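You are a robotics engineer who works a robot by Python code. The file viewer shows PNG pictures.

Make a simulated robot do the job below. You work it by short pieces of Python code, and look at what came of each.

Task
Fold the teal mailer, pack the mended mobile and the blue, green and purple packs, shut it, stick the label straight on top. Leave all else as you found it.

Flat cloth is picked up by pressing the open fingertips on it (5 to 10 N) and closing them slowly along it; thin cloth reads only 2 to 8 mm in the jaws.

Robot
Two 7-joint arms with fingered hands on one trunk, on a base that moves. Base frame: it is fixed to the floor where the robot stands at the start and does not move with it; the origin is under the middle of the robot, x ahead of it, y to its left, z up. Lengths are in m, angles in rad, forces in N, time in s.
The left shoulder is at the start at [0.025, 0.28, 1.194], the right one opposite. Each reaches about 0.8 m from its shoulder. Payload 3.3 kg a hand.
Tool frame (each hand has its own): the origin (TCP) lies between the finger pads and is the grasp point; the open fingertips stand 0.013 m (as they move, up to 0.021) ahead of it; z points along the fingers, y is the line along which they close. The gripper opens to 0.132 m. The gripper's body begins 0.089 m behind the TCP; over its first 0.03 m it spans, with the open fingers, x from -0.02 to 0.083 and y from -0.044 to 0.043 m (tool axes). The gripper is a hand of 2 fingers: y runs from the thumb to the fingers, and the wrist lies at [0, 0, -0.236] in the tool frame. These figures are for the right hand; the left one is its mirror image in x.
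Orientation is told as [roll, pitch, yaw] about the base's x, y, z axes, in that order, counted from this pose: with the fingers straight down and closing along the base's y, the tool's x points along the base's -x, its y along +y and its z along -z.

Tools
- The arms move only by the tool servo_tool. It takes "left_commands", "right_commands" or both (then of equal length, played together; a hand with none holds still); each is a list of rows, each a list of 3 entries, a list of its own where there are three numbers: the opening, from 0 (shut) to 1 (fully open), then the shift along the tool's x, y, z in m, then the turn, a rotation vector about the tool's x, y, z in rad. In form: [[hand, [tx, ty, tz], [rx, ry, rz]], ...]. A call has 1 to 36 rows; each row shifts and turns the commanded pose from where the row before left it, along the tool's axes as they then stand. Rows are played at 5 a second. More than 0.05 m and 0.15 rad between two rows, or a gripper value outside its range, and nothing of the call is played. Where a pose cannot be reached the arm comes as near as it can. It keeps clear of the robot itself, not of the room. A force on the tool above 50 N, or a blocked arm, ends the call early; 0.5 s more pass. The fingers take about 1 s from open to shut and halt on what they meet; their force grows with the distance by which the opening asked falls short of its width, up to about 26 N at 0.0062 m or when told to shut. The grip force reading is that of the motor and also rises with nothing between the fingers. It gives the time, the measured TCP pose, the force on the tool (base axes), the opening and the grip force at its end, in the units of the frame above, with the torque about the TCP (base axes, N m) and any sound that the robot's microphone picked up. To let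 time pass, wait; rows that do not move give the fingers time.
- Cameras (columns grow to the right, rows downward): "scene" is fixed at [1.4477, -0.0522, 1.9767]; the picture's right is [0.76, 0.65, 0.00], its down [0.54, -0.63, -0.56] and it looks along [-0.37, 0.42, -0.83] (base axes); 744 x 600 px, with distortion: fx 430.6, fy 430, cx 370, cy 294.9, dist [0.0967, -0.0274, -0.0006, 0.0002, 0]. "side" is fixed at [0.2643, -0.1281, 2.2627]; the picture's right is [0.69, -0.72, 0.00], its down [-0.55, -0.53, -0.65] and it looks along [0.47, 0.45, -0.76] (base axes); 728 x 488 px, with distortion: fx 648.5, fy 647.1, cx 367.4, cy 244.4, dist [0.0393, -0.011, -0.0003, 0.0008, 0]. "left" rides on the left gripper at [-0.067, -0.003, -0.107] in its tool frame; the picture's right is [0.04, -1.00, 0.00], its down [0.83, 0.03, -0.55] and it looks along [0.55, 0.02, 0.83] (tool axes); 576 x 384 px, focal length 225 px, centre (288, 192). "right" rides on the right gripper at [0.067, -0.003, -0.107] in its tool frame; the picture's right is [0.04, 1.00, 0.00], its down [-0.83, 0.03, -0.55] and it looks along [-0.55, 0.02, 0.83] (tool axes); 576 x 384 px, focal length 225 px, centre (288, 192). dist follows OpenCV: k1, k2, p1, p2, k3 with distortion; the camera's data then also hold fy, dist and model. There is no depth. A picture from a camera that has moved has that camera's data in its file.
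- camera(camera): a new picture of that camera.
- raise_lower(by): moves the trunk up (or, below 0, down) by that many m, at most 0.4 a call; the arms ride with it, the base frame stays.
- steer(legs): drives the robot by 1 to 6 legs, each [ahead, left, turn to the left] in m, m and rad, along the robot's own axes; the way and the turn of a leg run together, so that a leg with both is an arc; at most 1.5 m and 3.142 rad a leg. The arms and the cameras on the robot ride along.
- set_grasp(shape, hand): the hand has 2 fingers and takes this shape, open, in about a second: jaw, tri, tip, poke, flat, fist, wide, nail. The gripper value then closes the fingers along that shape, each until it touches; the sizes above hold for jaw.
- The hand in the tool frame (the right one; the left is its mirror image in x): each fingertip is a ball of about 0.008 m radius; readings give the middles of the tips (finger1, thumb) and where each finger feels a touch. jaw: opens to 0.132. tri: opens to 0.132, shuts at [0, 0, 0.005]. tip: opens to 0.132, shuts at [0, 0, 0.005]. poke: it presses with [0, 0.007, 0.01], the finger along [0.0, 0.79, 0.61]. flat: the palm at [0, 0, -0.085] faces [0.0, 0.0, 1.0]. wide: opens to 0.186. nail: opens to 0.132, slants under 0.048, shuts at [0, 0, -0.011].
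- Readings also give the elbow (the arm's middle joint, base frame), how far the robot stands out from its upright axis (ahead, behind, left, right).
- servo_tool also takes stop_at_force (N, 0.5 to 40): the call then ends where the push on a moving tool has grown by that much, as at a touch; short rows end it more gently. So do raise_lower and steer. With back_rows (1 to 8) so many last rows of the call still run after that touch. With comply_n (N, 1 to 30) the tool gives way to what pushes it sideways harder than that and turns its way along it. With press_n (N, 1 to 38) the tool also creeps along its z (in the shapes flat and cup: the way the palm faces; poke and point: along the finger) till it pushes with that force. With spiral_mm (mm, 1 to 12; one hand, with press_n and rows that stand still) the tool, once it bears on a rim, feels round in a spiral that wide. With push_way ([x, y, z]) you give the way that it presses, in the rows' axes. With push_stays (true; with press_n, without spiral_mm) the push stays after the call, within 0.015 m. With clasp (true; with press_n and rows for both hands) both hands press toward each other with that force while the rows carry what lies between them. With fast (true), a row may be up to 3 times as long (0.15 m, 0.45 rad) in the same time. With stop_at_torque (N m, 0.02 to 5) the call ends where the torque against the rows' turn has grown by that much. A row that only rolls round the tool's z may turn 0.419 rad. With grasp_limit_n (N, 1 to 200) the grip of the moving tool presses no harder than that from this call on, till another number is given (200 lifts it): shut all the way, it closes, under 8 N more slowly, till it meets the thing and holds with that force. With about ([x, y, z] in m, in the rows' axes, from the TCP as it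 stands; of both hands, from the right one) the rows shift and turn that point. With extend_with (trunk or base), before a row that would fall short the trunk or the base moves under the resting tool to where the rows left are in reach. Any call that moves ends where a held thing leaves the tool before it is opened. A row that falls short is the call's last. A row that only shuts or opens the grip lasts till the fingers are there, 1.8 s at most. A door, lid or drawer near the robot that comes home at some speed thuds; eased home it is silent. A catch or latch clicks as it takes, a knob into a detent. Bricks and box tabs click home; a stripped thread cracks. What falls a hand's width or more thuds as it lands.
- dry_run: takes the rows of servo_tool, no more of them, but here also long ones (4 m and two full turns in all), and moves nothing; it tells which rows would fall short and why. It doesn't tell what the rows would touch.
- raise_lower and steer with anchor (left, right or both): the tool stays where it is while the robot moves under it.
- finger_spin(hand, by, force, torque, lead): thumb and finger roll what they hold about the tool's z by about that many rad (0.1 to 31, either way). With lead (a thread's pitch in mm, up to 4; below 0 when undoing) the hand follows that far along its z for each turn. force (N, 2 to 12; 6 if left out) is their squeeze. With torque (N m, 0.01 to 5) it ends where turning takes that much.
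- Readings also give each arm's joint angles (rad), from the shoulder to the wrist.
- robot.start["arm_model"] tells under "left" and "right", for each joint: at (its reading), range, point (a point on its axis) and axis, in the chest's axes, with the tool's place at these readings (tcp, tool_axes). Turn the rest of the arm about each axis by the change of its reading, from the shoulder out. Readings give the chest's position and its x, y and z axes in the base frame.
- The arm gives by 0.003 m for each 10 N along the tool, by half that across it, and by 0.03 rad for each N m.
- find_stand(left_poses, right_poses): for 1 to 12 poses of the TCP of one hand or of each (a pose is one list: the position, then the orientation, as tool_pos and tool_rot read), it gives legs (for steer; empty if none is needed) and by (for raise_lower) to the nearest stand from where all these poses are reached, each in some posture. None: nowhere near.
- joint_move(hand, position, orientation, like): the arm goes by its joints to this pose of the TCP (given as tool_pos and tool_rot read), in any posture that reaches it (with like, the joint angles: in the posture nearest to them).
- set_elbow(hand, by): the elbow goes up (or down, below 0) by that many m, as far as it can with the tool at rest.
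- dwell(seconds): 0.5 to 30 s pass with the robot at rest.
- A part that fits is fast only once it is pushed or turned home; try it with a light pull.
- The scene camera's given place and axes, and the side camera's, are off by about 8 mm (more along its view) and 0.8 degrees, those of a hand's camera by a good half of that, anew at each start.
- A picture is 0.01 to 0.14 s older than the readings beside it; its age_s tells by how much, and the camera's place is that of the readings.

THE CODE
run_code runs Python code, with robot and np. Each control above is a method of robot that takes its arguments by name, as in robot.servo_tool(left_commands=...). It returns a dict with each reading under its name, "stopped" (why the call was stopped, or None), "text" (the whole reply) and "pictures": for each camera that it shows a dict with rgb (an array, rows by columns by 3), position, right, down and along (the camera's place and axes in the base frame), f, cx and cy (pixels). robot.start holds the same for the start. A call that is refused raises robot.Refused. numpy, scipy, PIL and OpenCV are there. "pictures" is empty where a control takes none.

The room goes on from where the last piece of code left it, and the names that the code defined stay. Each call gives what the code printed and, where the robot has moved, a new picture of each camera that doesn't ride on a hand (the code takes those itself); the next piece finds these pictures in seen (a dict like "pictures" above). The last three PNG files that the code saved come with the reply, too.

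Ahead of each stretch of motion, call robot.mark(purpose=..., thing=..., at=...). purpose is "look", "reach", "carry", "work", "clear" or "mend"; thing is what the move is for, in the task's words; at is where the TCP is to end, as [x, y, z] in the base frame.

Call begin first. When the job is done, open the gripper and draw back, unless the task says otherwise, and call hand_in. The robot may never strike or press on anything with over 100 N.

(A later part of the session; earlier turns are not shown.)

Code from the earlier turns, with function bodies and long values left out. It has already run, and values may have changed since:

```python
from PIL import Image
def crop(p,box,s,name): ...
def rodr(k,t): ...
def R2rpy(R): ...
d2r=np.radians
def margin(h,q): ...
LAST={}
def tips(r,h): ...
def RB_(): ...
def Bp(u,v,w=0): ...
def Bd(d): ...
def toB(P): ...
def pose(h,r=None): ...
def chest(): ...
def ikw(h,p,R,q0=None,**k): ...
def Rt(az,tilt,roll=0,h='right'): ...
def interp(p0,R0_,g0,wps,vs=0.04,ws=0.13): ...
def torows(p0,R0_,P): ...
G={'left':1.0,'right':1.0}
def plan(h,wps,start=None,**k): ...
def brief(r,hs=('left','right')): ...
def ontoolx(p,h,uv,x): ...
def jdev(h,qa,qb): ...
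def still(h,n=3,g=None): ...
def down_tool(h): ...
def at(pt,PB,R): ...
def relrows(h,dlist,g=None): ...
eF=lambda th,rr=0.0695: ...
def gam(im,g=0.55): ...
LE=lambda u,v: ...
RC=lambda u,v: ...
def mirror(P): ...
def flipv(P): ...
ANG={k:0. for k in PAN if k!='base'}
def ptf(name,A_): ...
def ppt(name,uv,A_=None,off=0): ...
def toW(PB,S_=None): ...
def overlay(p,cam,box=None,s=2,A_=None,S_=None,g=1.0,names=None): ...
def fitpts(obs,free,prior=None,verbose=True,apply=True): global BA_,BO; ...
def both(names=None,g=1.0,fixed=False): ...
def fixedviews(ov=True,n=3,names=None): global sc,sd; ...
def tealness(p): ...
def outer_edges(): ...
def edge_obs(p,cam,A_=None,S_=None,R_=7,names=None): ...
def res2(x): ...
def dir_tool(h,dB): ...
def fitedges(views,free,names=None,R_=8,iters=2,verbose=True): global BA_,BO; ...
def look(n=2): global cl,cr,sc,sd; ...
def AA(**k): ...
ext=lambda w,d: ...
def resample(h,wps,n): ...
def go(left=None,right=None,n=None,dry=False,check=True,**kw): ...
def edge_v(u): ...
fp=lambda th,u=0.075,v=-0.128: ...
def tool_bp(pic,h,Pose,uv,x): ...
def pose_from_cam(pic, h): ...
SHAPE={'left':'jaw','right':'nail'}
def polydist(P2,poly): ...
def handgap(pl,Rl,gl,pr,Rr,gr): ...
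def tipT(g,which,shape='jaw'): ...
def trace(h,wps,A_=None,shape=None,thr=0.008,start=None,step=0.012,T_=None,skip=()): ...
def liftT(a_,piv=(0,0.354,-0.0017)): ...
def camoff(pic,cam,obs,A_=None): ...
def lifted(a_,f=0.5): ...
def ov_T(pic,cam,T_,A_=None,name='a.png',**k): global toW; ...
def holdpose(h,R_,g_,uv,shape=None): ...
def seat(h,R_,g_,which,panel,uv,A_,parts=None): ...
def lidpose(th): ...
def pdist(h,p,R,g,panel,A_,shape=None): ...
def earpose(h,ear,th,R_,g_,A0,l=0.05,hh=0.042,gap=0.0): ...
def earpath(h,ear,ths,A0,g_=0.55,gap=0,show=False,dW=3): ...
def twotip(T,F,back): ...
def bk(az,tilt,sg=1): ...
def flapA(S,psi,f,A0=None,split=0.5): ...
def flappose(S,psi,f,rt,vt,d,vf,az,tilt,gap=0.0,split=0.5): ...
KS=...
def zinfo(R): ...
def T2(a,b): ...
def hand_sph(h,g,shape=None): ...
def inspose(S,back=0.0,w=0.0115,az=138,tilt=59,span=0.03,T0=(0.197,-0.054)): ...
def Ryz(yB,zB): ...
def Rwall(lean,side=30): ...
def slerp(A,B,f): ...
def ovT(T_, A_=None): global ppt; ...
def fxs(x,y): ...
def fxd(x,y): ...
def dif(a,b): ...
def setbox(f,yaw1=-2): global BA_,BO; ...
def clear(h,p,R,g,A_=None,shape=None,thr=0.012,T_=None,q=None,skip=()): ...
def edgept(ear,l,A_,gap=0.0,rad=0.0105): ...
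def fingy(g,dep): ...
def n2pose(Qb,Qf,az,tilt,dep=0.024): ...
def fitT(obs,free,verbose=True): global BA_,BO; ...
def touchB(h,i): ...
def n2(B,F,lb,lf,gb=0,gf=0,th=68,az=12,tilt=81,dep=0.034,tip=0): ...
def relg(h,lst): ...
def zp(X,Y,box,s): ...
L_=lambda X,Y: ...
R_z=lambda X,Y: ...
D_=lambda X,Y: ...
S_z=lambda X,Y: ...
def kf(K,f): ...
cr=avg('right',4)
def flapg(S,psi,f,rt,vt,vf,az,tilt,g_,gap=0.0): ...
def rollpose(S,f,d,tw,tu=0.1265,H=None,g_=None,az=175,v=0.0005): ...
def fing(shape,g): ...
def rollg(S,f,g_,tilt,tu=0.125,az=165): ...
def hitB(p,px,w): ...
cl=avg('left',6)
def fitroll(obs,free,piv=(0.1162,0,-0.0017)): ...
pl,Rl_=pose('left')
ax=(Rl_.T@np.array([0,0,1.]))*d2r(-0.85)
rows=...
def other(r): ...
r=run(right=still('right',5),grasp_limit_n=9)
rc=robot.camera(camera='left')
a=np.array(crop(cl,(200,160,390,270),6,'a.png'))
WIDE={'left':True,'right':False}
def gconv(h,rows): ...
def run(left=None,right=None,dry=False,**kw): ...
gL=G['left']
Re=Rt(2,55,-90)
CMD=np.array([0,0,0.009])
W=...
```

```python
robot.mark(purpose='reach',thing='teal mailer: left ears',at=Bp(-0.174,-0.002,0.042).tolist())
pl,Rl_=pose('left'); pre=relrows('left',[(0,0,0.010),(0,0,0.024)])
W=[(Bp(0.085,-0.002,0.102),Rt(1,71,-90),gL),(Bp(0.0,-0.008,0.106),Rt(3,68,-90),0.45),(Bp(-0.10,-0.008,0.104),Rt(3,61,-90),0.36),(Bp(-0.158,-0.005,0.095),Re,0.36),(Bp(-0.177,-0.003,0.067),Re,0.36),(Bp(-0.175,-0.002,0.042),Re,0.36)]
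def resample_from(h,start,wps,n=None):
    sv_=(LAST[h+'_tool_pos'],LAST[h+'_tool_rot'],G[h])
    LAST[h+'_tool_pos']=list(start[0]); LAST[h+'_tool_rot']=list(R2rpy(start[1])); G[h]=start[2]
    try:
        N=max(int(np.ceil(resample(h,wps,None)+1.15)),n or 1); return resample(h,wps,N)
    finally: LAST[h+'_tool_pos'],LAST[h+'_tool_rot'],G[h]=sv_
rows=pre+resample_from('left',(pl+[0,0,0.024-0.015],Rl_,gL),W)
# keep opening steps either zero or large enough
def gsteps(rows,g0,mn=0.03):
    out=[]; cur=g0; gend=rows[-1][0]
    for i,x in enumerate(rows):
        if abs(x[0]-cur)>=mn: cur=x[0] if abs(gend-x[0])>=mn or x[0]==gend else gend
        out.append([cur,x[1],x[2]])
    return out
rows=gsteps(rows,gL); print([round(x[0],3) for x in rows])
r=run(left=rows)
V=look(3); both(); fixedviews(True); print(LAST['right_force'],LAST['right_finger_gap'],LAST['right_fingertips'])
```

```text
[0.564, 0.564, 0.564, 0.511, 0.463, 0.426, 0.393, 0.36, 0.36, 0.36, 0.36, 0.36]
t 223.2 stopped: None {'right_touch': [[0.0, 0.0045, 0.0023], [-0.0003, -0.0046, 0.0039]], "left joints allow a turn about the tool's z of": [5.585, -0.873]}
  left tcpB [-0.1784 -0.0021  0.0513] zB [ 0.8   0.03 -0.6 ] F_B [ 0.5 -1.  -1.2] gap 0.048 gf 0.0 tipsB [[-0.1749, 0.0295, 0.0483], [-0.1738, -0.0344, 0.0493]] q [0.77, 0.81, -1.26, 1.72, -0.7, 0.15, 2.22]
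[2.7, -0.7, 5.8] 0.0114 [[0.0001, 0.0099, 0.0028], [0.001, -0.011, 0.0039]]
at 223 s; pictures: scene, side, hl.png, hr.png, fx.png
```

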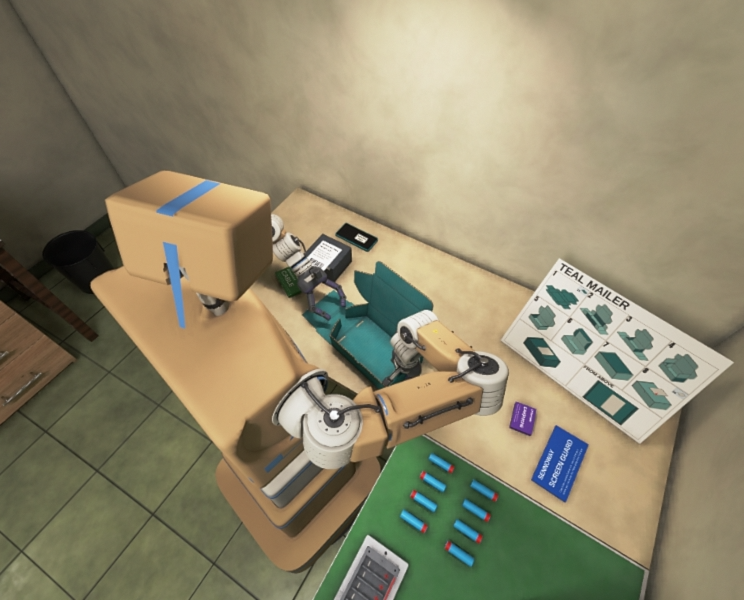

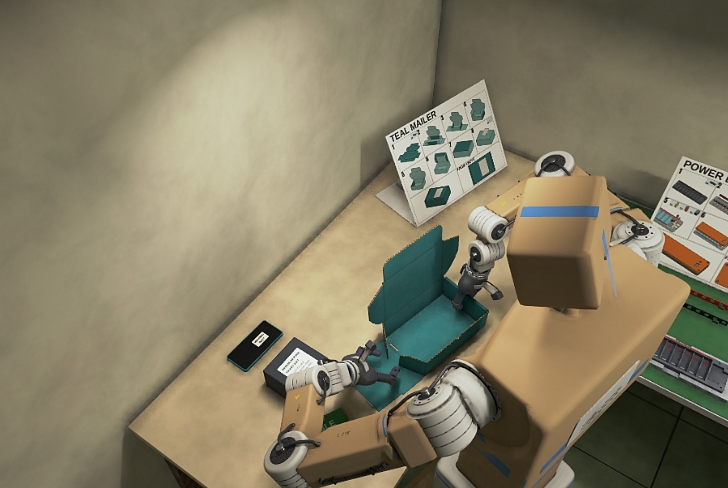

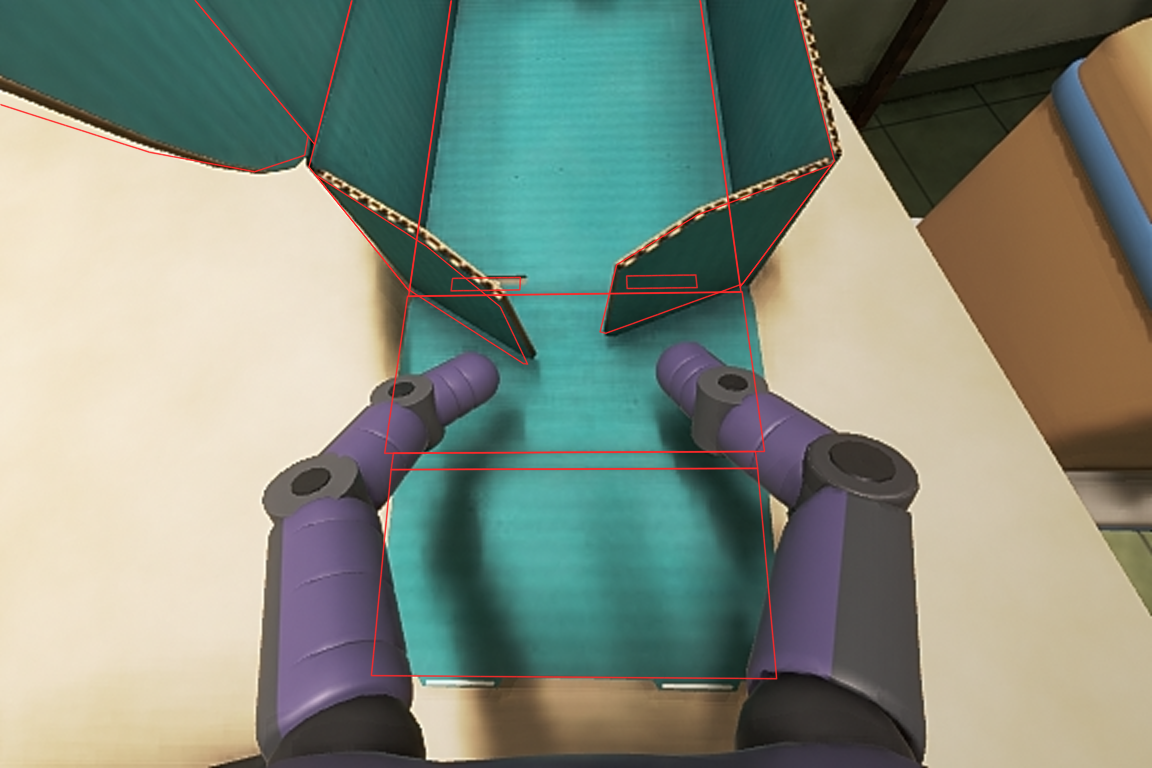

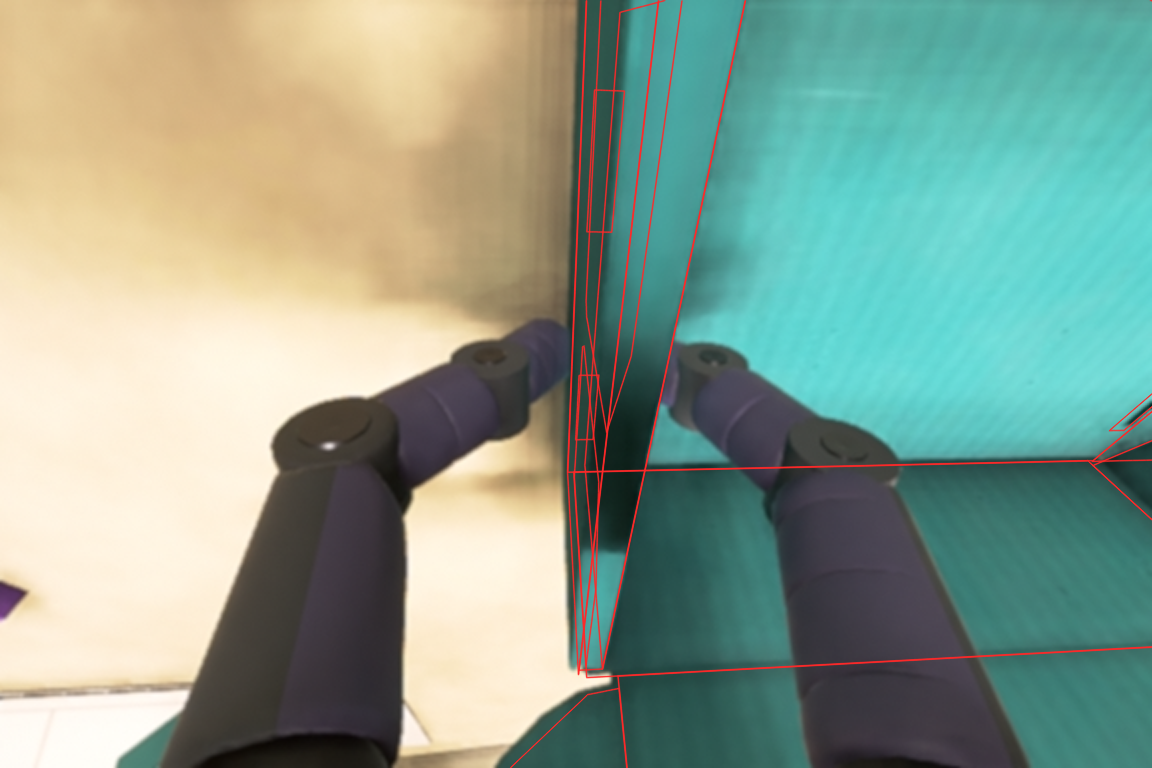

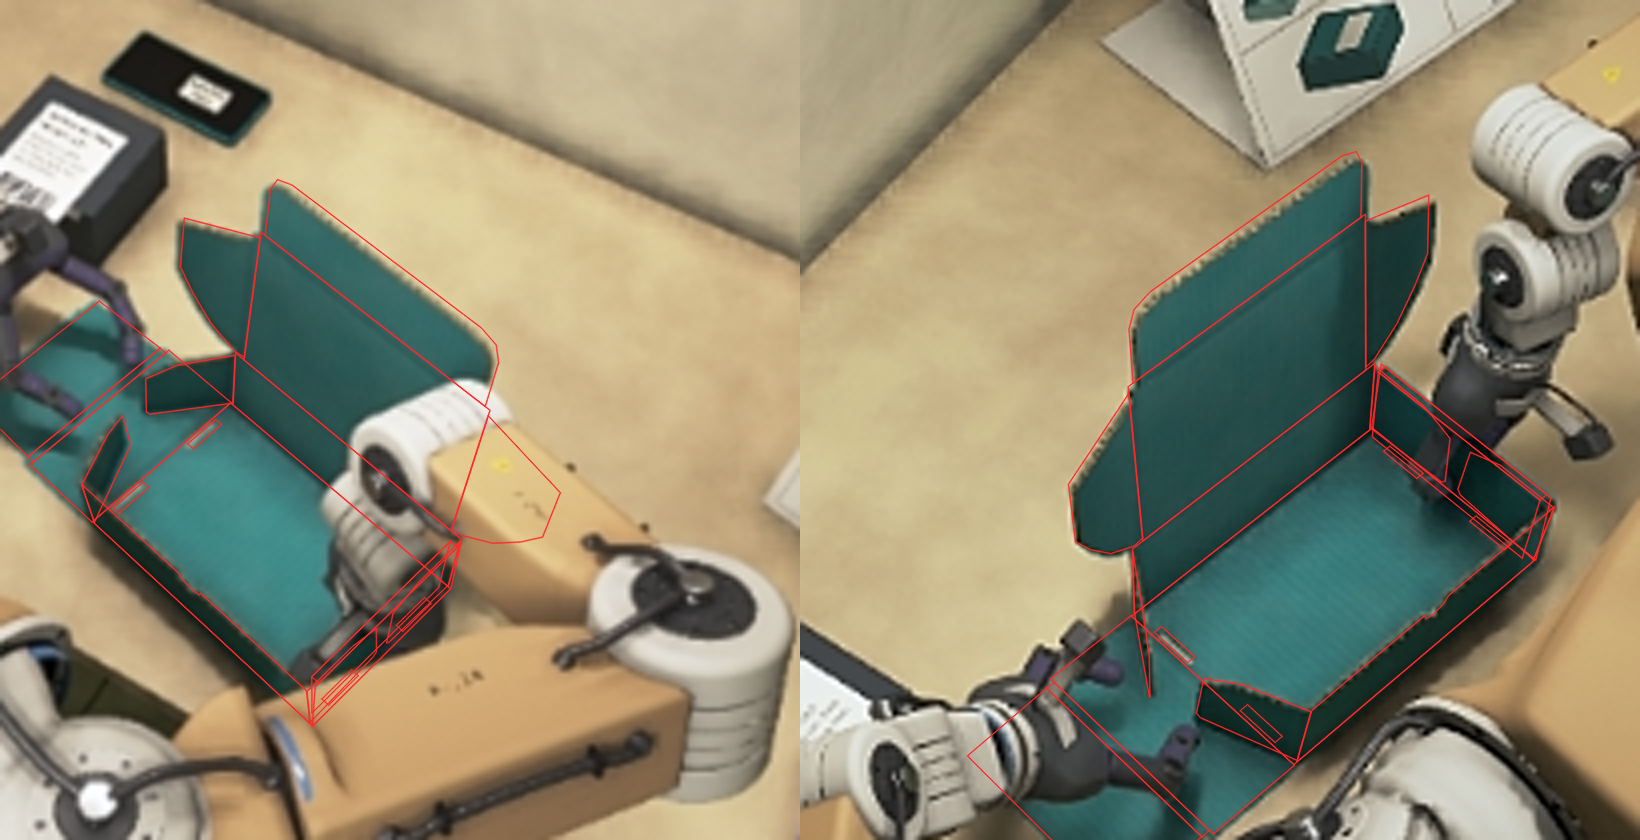

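```python
robot.mark(purpose='work',thing='teal mailer: fold the left ears in',at=Bp(-0.076,-0.001,0.038).tolist())
Re=Rt(1,55,-90)
r=go(left=[(Bp(-0.15,-0.001,0.041),Re,0.36),(Bp(-0.076,-0.001,0.038),Re,0.36)],n=6)
print(r.get('left_touch'),LAST['right_force'])
ANG.update(eBL=138,eFL=138,lid=-1.5)
V=look(); both(); fixedviews(True)
```

```text
t 225.0 stopped: None {'left_touch': [[-0.0019, 0.0528, -0.0076], [-0.0052, -0.0398, 0.0069]], 'right_touch': [[0.0004, 0.004, 0.0033], [-0.0001, -0.0049, 0.0029]], "left joints allow a turn about the tool's z of": [5.76, -1.222]}
  left tcpB [-0.0744 -0.002   0.0404] zB [ 0.81  0.02 -0.58] F_B [-0.9 -0.4  0.1] gap 0.0464 gf 0.0 tipsB [[-0.0707, 0.0299, 0.037], [-0.0691, -0.033, 0.0376]] q [0.76, 0.52, -1.28, 1.6, -0.68, -0.0, 2.24]
[[-0.0019, 0.0528, -0.0076], [-0.0052, -0.0398, 0.0069]] [1.5, 0.4, 3.9]
at 225 s; pictures: scene, side, hl.png, hr.png, fx.png
```

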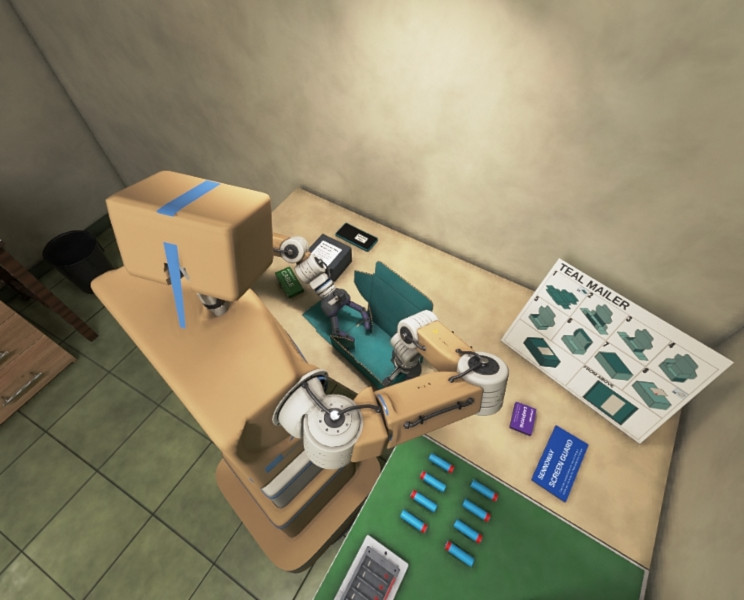

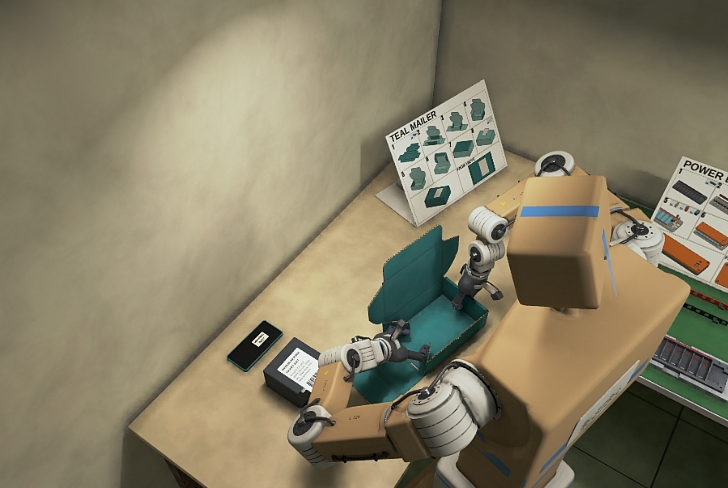

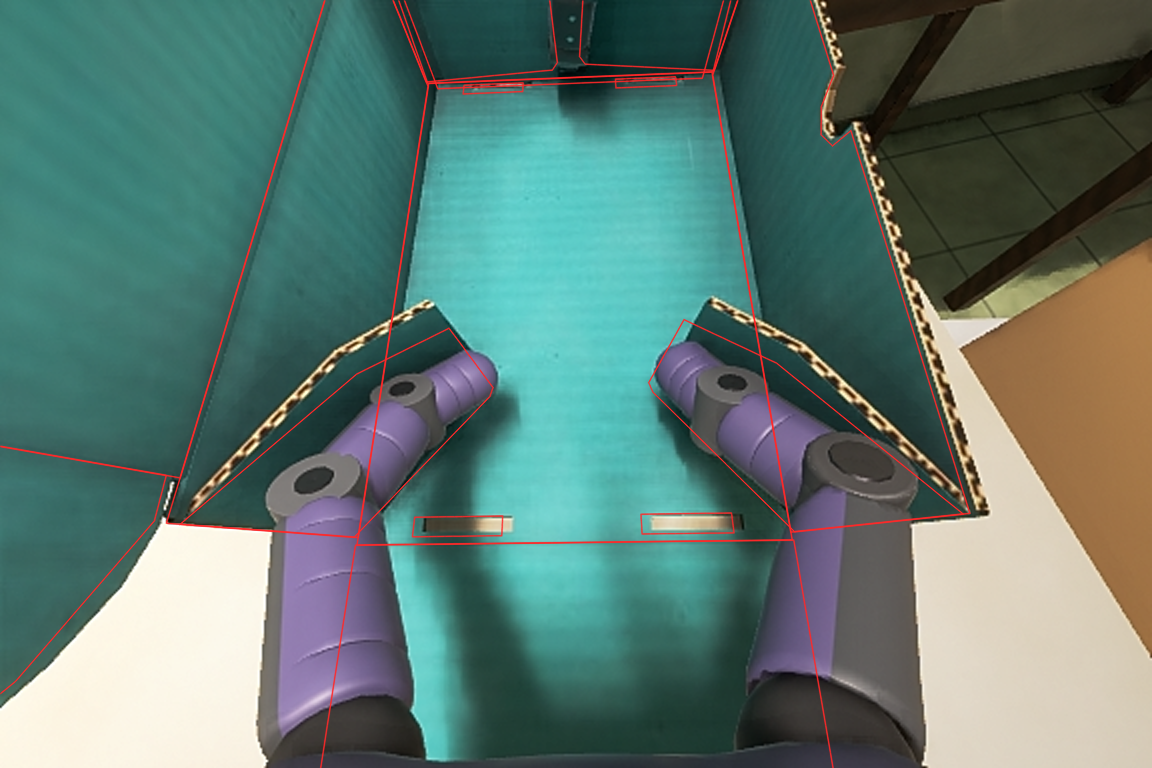

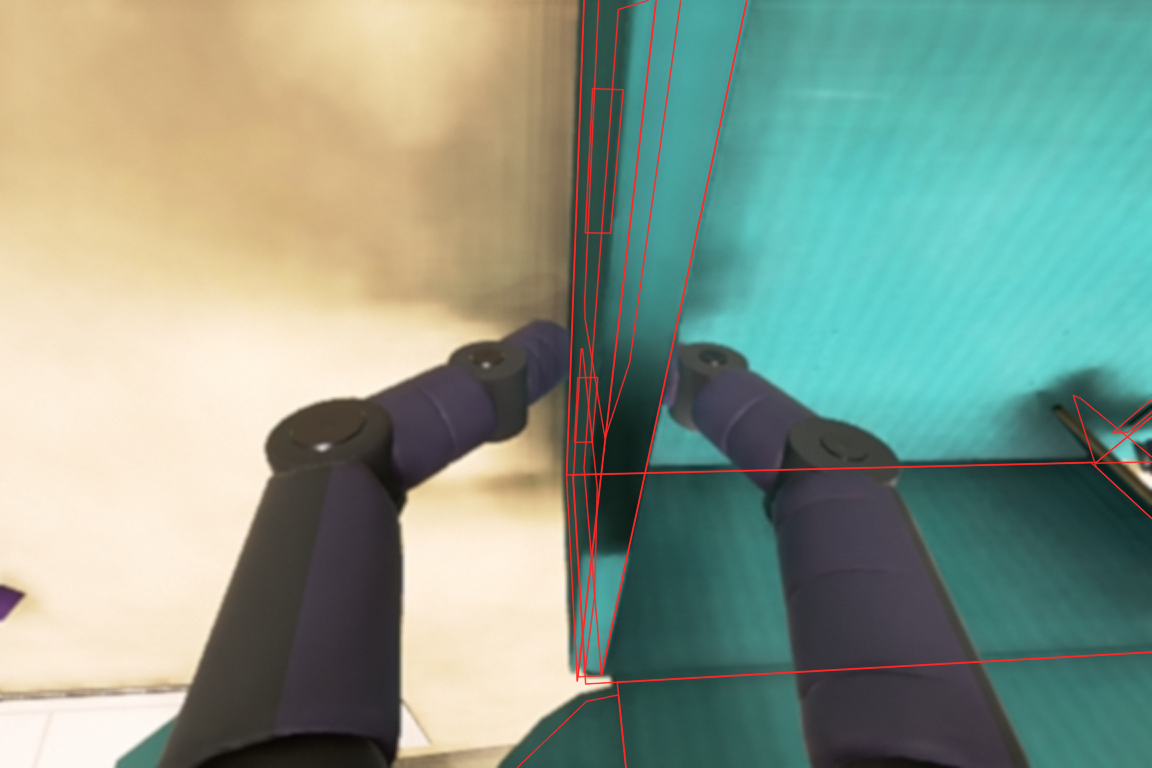

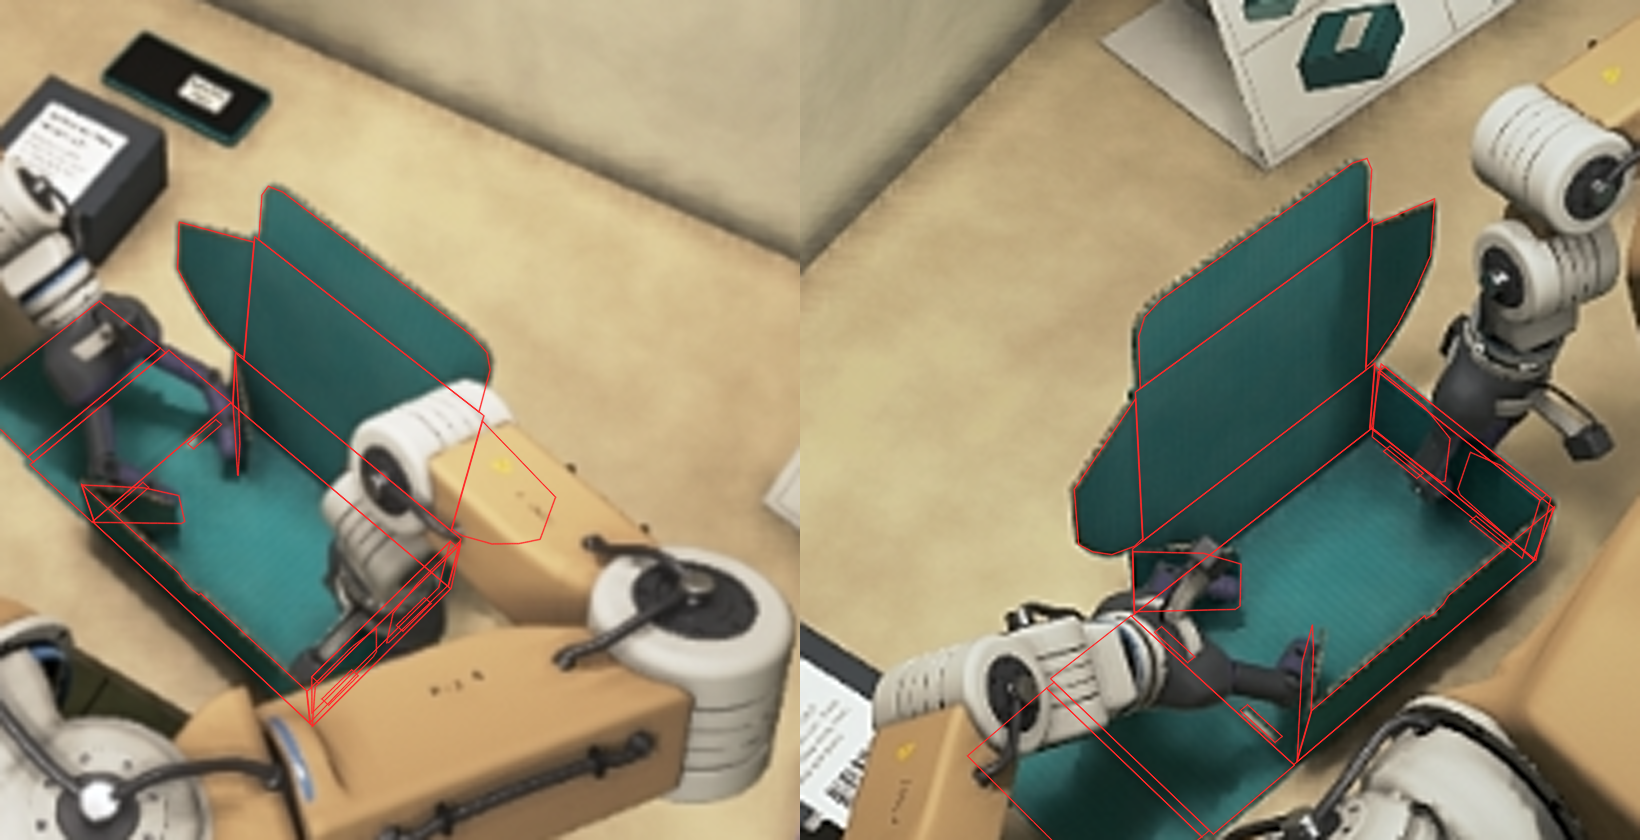

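```python
def rollT(a,piv=(0.1162,0,-0.0017)):
    R=rodr(np.array([0,1.,0]),d2r(a)); pv=np.array(piv); return R,pv-R@pv
ANG.update(eBL=82,eFL=82)
pre=inspose('L',0.068,0.016); mid=inspose('L',0.0,0.015)
print(toB(pre[0]),zinfo(pre[1]),pre[2],toB(mid[0]))
W=[(Bp(-0.135,-0.003,0.042),Rt(2,55,-90),0.36),(Bp(-0.185,-0.030,0.042),slerp(Rt(2,55,-90),pre[1],0.4),0.27),(pre[0]+[0,0,0.012],pre[1],pre[2]),pre]
trace('left',W,thr=0.012,skip=('eFL','eBL'))
trace('left',[mid],start=pre,T_=rollT(7),thr=0.012)
for k in KS[:8]:
    w=flappose('L',*k); q,e=ikw('left',w[0],w[1],np.array(LAST['left_joint angles'])); print(k[:2],toB(w[0]).round(3),zinfo(w[1]),round(w[2],3),'m %.2f e %.4f'%(margin('left',q),e),clear('left',*w,flapA('L',k[0],k[1]),thr=0.01,q=q,skip=('oL','iL','sL')))
print(toB(pose('right')[0]),toB(tips(LAST,'right')))
```

```text
[-0.251  -0.1001  0.0186] az 42 tilt 58 0.09848484848484851 [-0.2102 -0.0457  0.0176]
left n 21 margin 0.36 err 0.0 {'ftip-table': (9, 20), 'f0-table': (12, 20), 'ttip-table': (9, 20), 't0-table': (12, 20)}
left n 6 margin 0.42 err 0.0 {'ftip-table': (8, 1), 'f0-table': (11, 1), 'ttip-table': (8, 1), 't0-table': (11, 1), 'f1-iL': (-1, 5), 'f0-iL': (10, 5), 'f2-iL': (-4, 5), 't0-iL': (7, 5), 't1-iL': (3, 5), 't1-oL': (11, 5), 't0-sL': (9, 5), 't1-sL': (6, 5)}
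[25.  0.] [-0.206 -0.033  0.031] az 47 tilt 66 0.325 m 0.53 e 0.0000 {}
[50.  0.] [-0.182 -0.02   0.06 ] az 45 tilt 66 0.449 m 0.44 e 0.0000 {}
[70.  0.] [-0.158 -0.015  0.077] az 44 tilt 68 0.453 m 0.42 e 0.0000 {}
[88.  5.] [-0.13  -0.012  0.088] az 35 tilt 67 0.447 m 0.43 e 0.0000 {'ttip-eFL': -3, 't0-eFL': 3}
[89. 25.] [-0.12  -0.008  0.091] az 28 tilt 65 0.449 m 0.46 e 0.0000 {'ttip-eFL': -5, 't0-eFL': 1}
[89. 45.] [-0.111 -0.004  0.088] az 18 tilt 58 0.459 m 0.52 e 0.0000 {'ttip-eFL': -6, 't0-eFL': 0, 'ttip-eBL': 9}
[89. 70.] [-0.101 -0.001  0.081] az 9 tilt 43 0.467 m 0.60 e 0.0000 {'ttip-eFL': -2, 't0-eFL': 1, 'ttip-eBL': 2, 't0-eBL': 5}
[89. 90.] [-0.096 -0.     0.071] az 4 tilt 32 0.45 m 0.69 e 0.0000 {'ttip-eFL': 0, 't0-eFL': 3, 't1-eFL': 9, 'ttip-eBL': -1, 't0-eBL': 2, 't1-eBL': 10}
[0.1113 0.0009 0.024 ] [[0.1012 0.0012 0.0218]
 [0.1223 0.0013 0.0205]]
at 225 s; pictures: none, as the robot has not moved
```

```python
pre=inspose('L',0.068,0.016,tilt=66,span=0.034); mid=inspose('L',0.0,0.015,tilt=66,span=0.034)
W=[(Bp(-0.135,-0.003,0.042),Rt(2,55,-90),0.36),(Bp(-0.185,-0.030,0.042),slerp(Rt(2,55,-90),pre[1],0.4),0.27),(pre[0]+Bd((0.008,0.008,0.010)),pre[1],pre[2]),pre]
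trace('left',W,thr=0.012,skip=('eFL','eBL'))
trace('left',[mid],start=pre,T_=rollT(8),thr=0.012)
robot.mark(purpose='reach',thing='teal mailer: left side flap',at=pre[0].tolist())
rows=gsteps(resample('left',W,int(np.ceil(resample('left',W,None)+1.15))),G['left']); print([round(x[0],3) for x in rows])
assert 'every row' in robot.dry_run(left_commands=gconv('left',rows))['text']
r=run(left=rows)
V=look(); both(); fixedviews(True)
```

```text
left n 21 margin 0.48 err 0.0 {'ftip-table': (9, 20), 'f0-table': (11, 20), 'ttip-table': (9, 20), 't0-table': (11, 20)}
left n 6 margin 0.53 err 0.0 {'ftip-table': (8, 1), 'f0-table': (10, 3), 'ttip-table': (8, 1), 't0-table': (10, 3), 'f1-iL': (10, 5), 'f2-iL': (8, 5), 't1-iL': (10, 5)}
[0.36, 0.36, 0.321, 0.283, 0.243, 0.203, 0.163, 0.129, 0.129]
t 227.3 stopped: None {'right_touch': [[0.0004, 0.0051, 0.0031], [0.0002, -0.0051, 0.003]], "left joints allow a turn about the tool's z of": [5.061, -1.047]}
  left tcpB [-0.2565 -0.0963  0.0171] zB [ 0.68  0.61 -0.4 ] F_B [-0.3 -0.5  0. ] gap 0.0178 gf 0.0 tipsB [[-0.2634, -0.0813, 0.0153], [-0.2418, -0.1057, 0.0147]] q [-0.16, 1.04, -1.19, 1.98, 0.42, 0.08, 2.01]
at 227 s; pictures: scene, side, hl.png, hr.png, fx.png
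```

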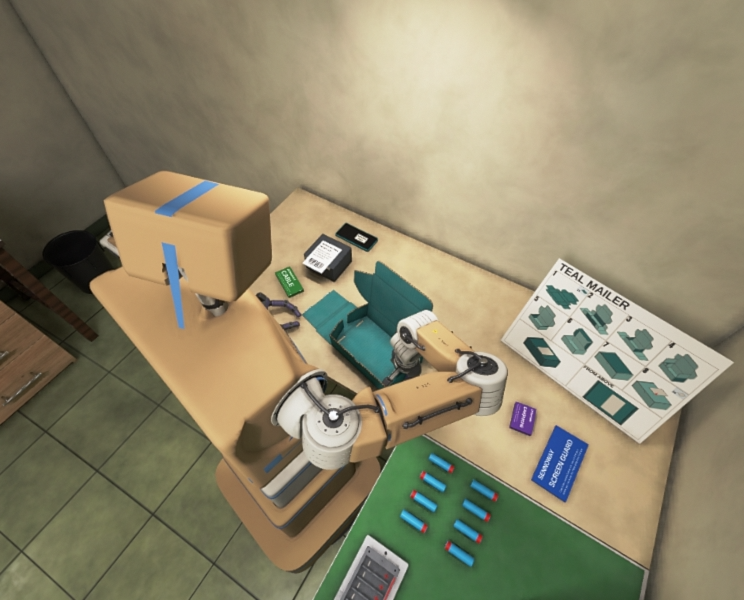

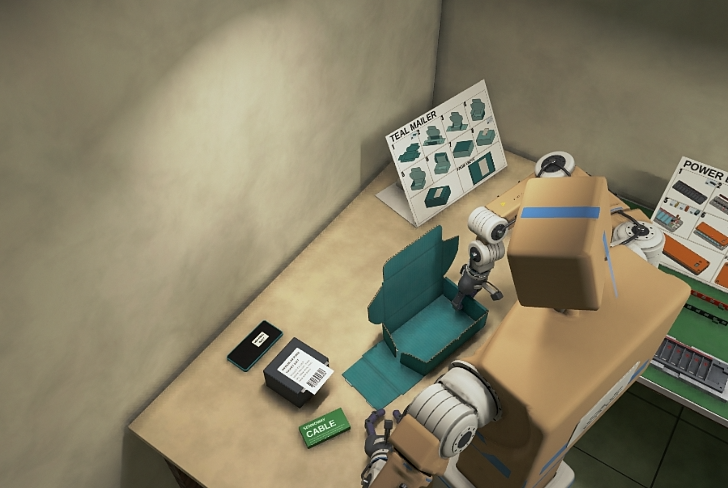

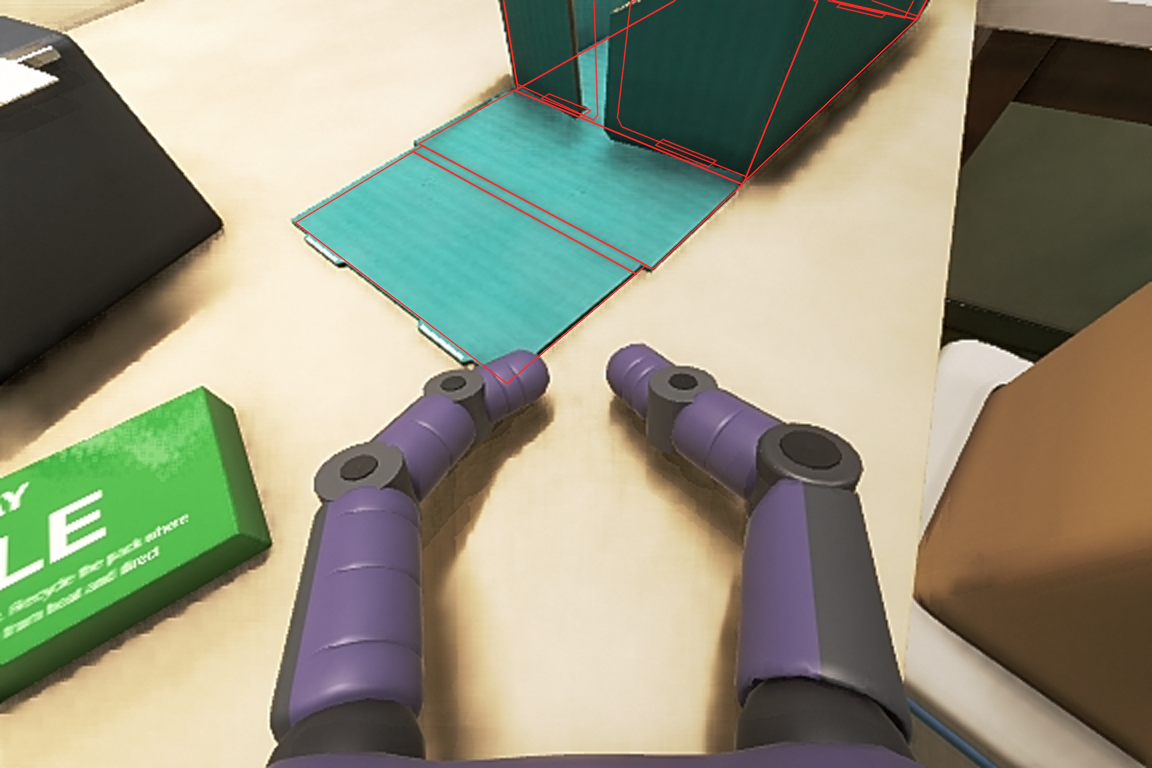

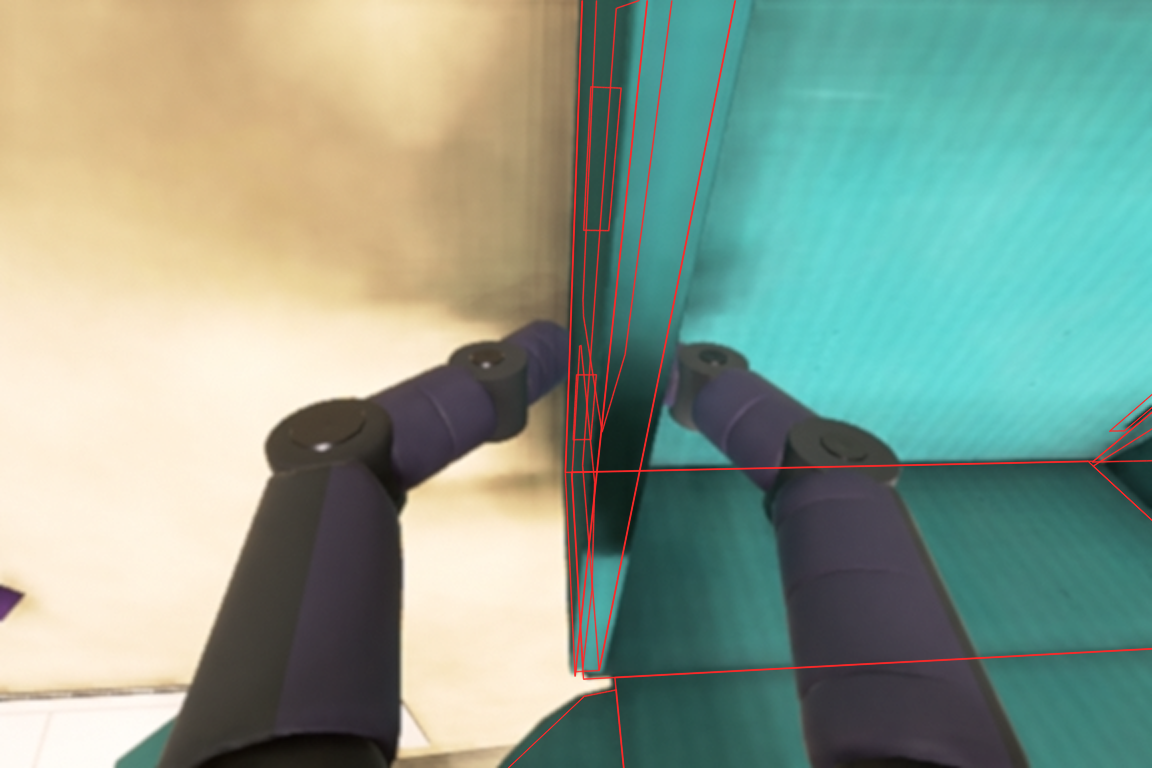

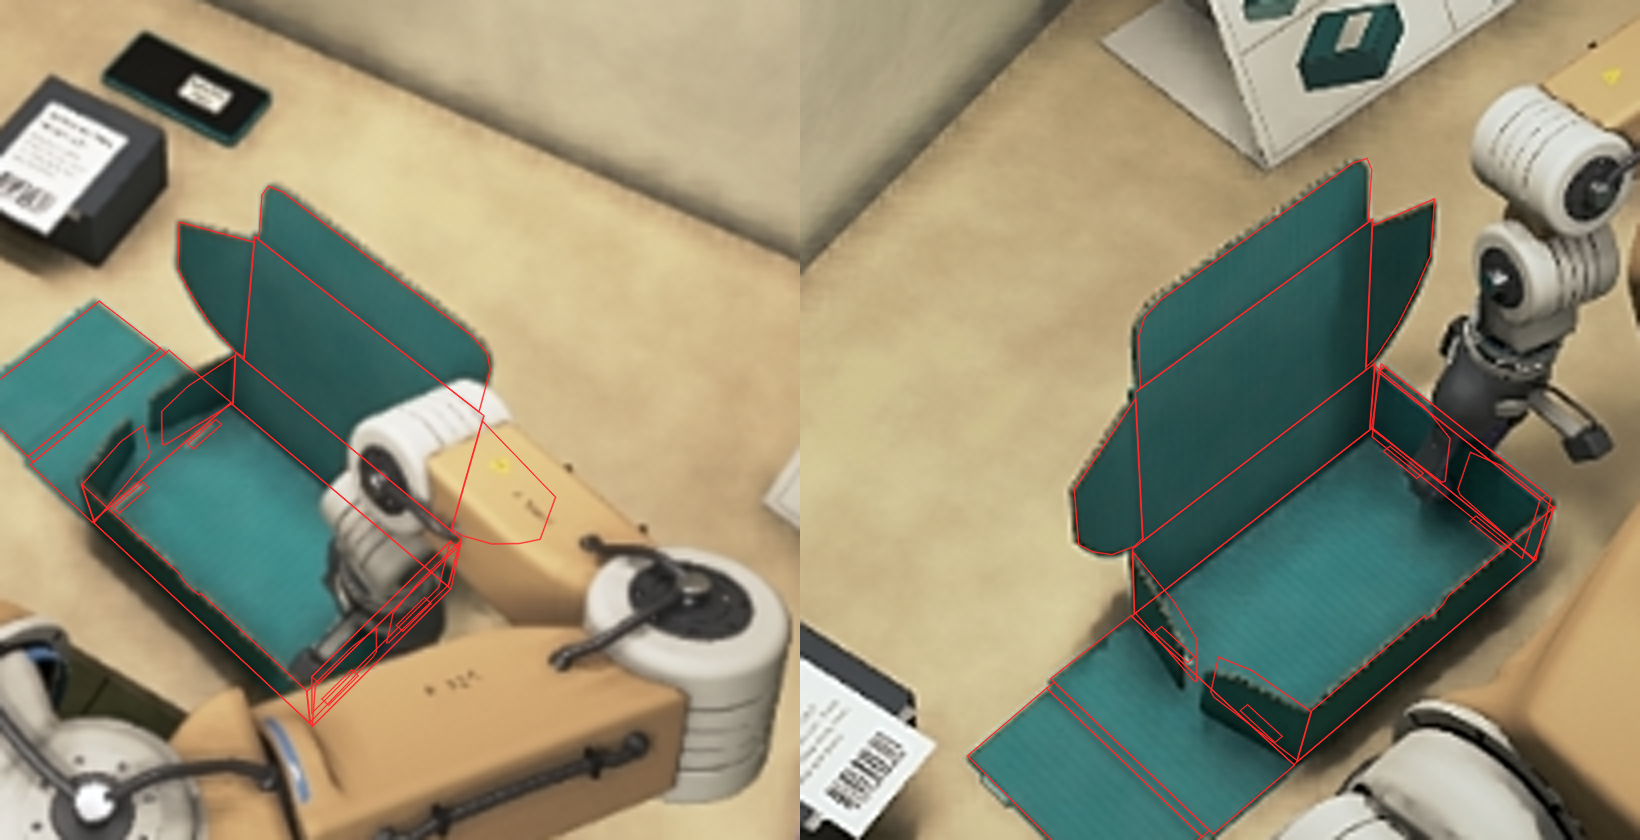

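```python
ANG.update(eBL=71,eFL=72)
pr,Rr=pose('right'); pr0,Rr0=pr.copy(),Rr.copy()
def rolled(p,R,a,dz=0):
    Rb,tb=rollT(a); return Bp(*(Rb@toB(p)+tb))+[0,0,dz],RB_()@Rb@RB_().T@R
P=[(pr,Rr,0.02)]+[(*rolled(pr,Rr,a,-0.001),0.02) for a in (2.5,5.5,8.5)]
robot.mark(purpose='work',thing='teal mailer: tip it so the left flap lifts',at=P[-1][0].tolist())
r=run(right=torows(pr,Rr,P)+still('right',1),grasp_limit_n=200)
V=look(); ovT(rollT(8))
```

```text
t 228.6 stopped: None {'right_touch': [[0.0003, 0.0057, 0.003], [0.0001, -0.0033, 0.0033]], "right joints allow a turn about the tool's z of": [1.92, -4.363]}
  right tcpB [0.1147 0.0013 0.0237] zB [-0.21  0.12 -0.97] F_B [-0.4 -1.   1.9] gap 0.0117 gf 25.9 tipsB [[0.1027, 0.0013, 0.022], [0.122, 0.0018, 0.02]] q [1.38, 0.65, -1.89, 1.93, -0.95, -0.34, 1.17]
at 229 s; pictures: scene, side, fx.png, hl.png, hr.png
```

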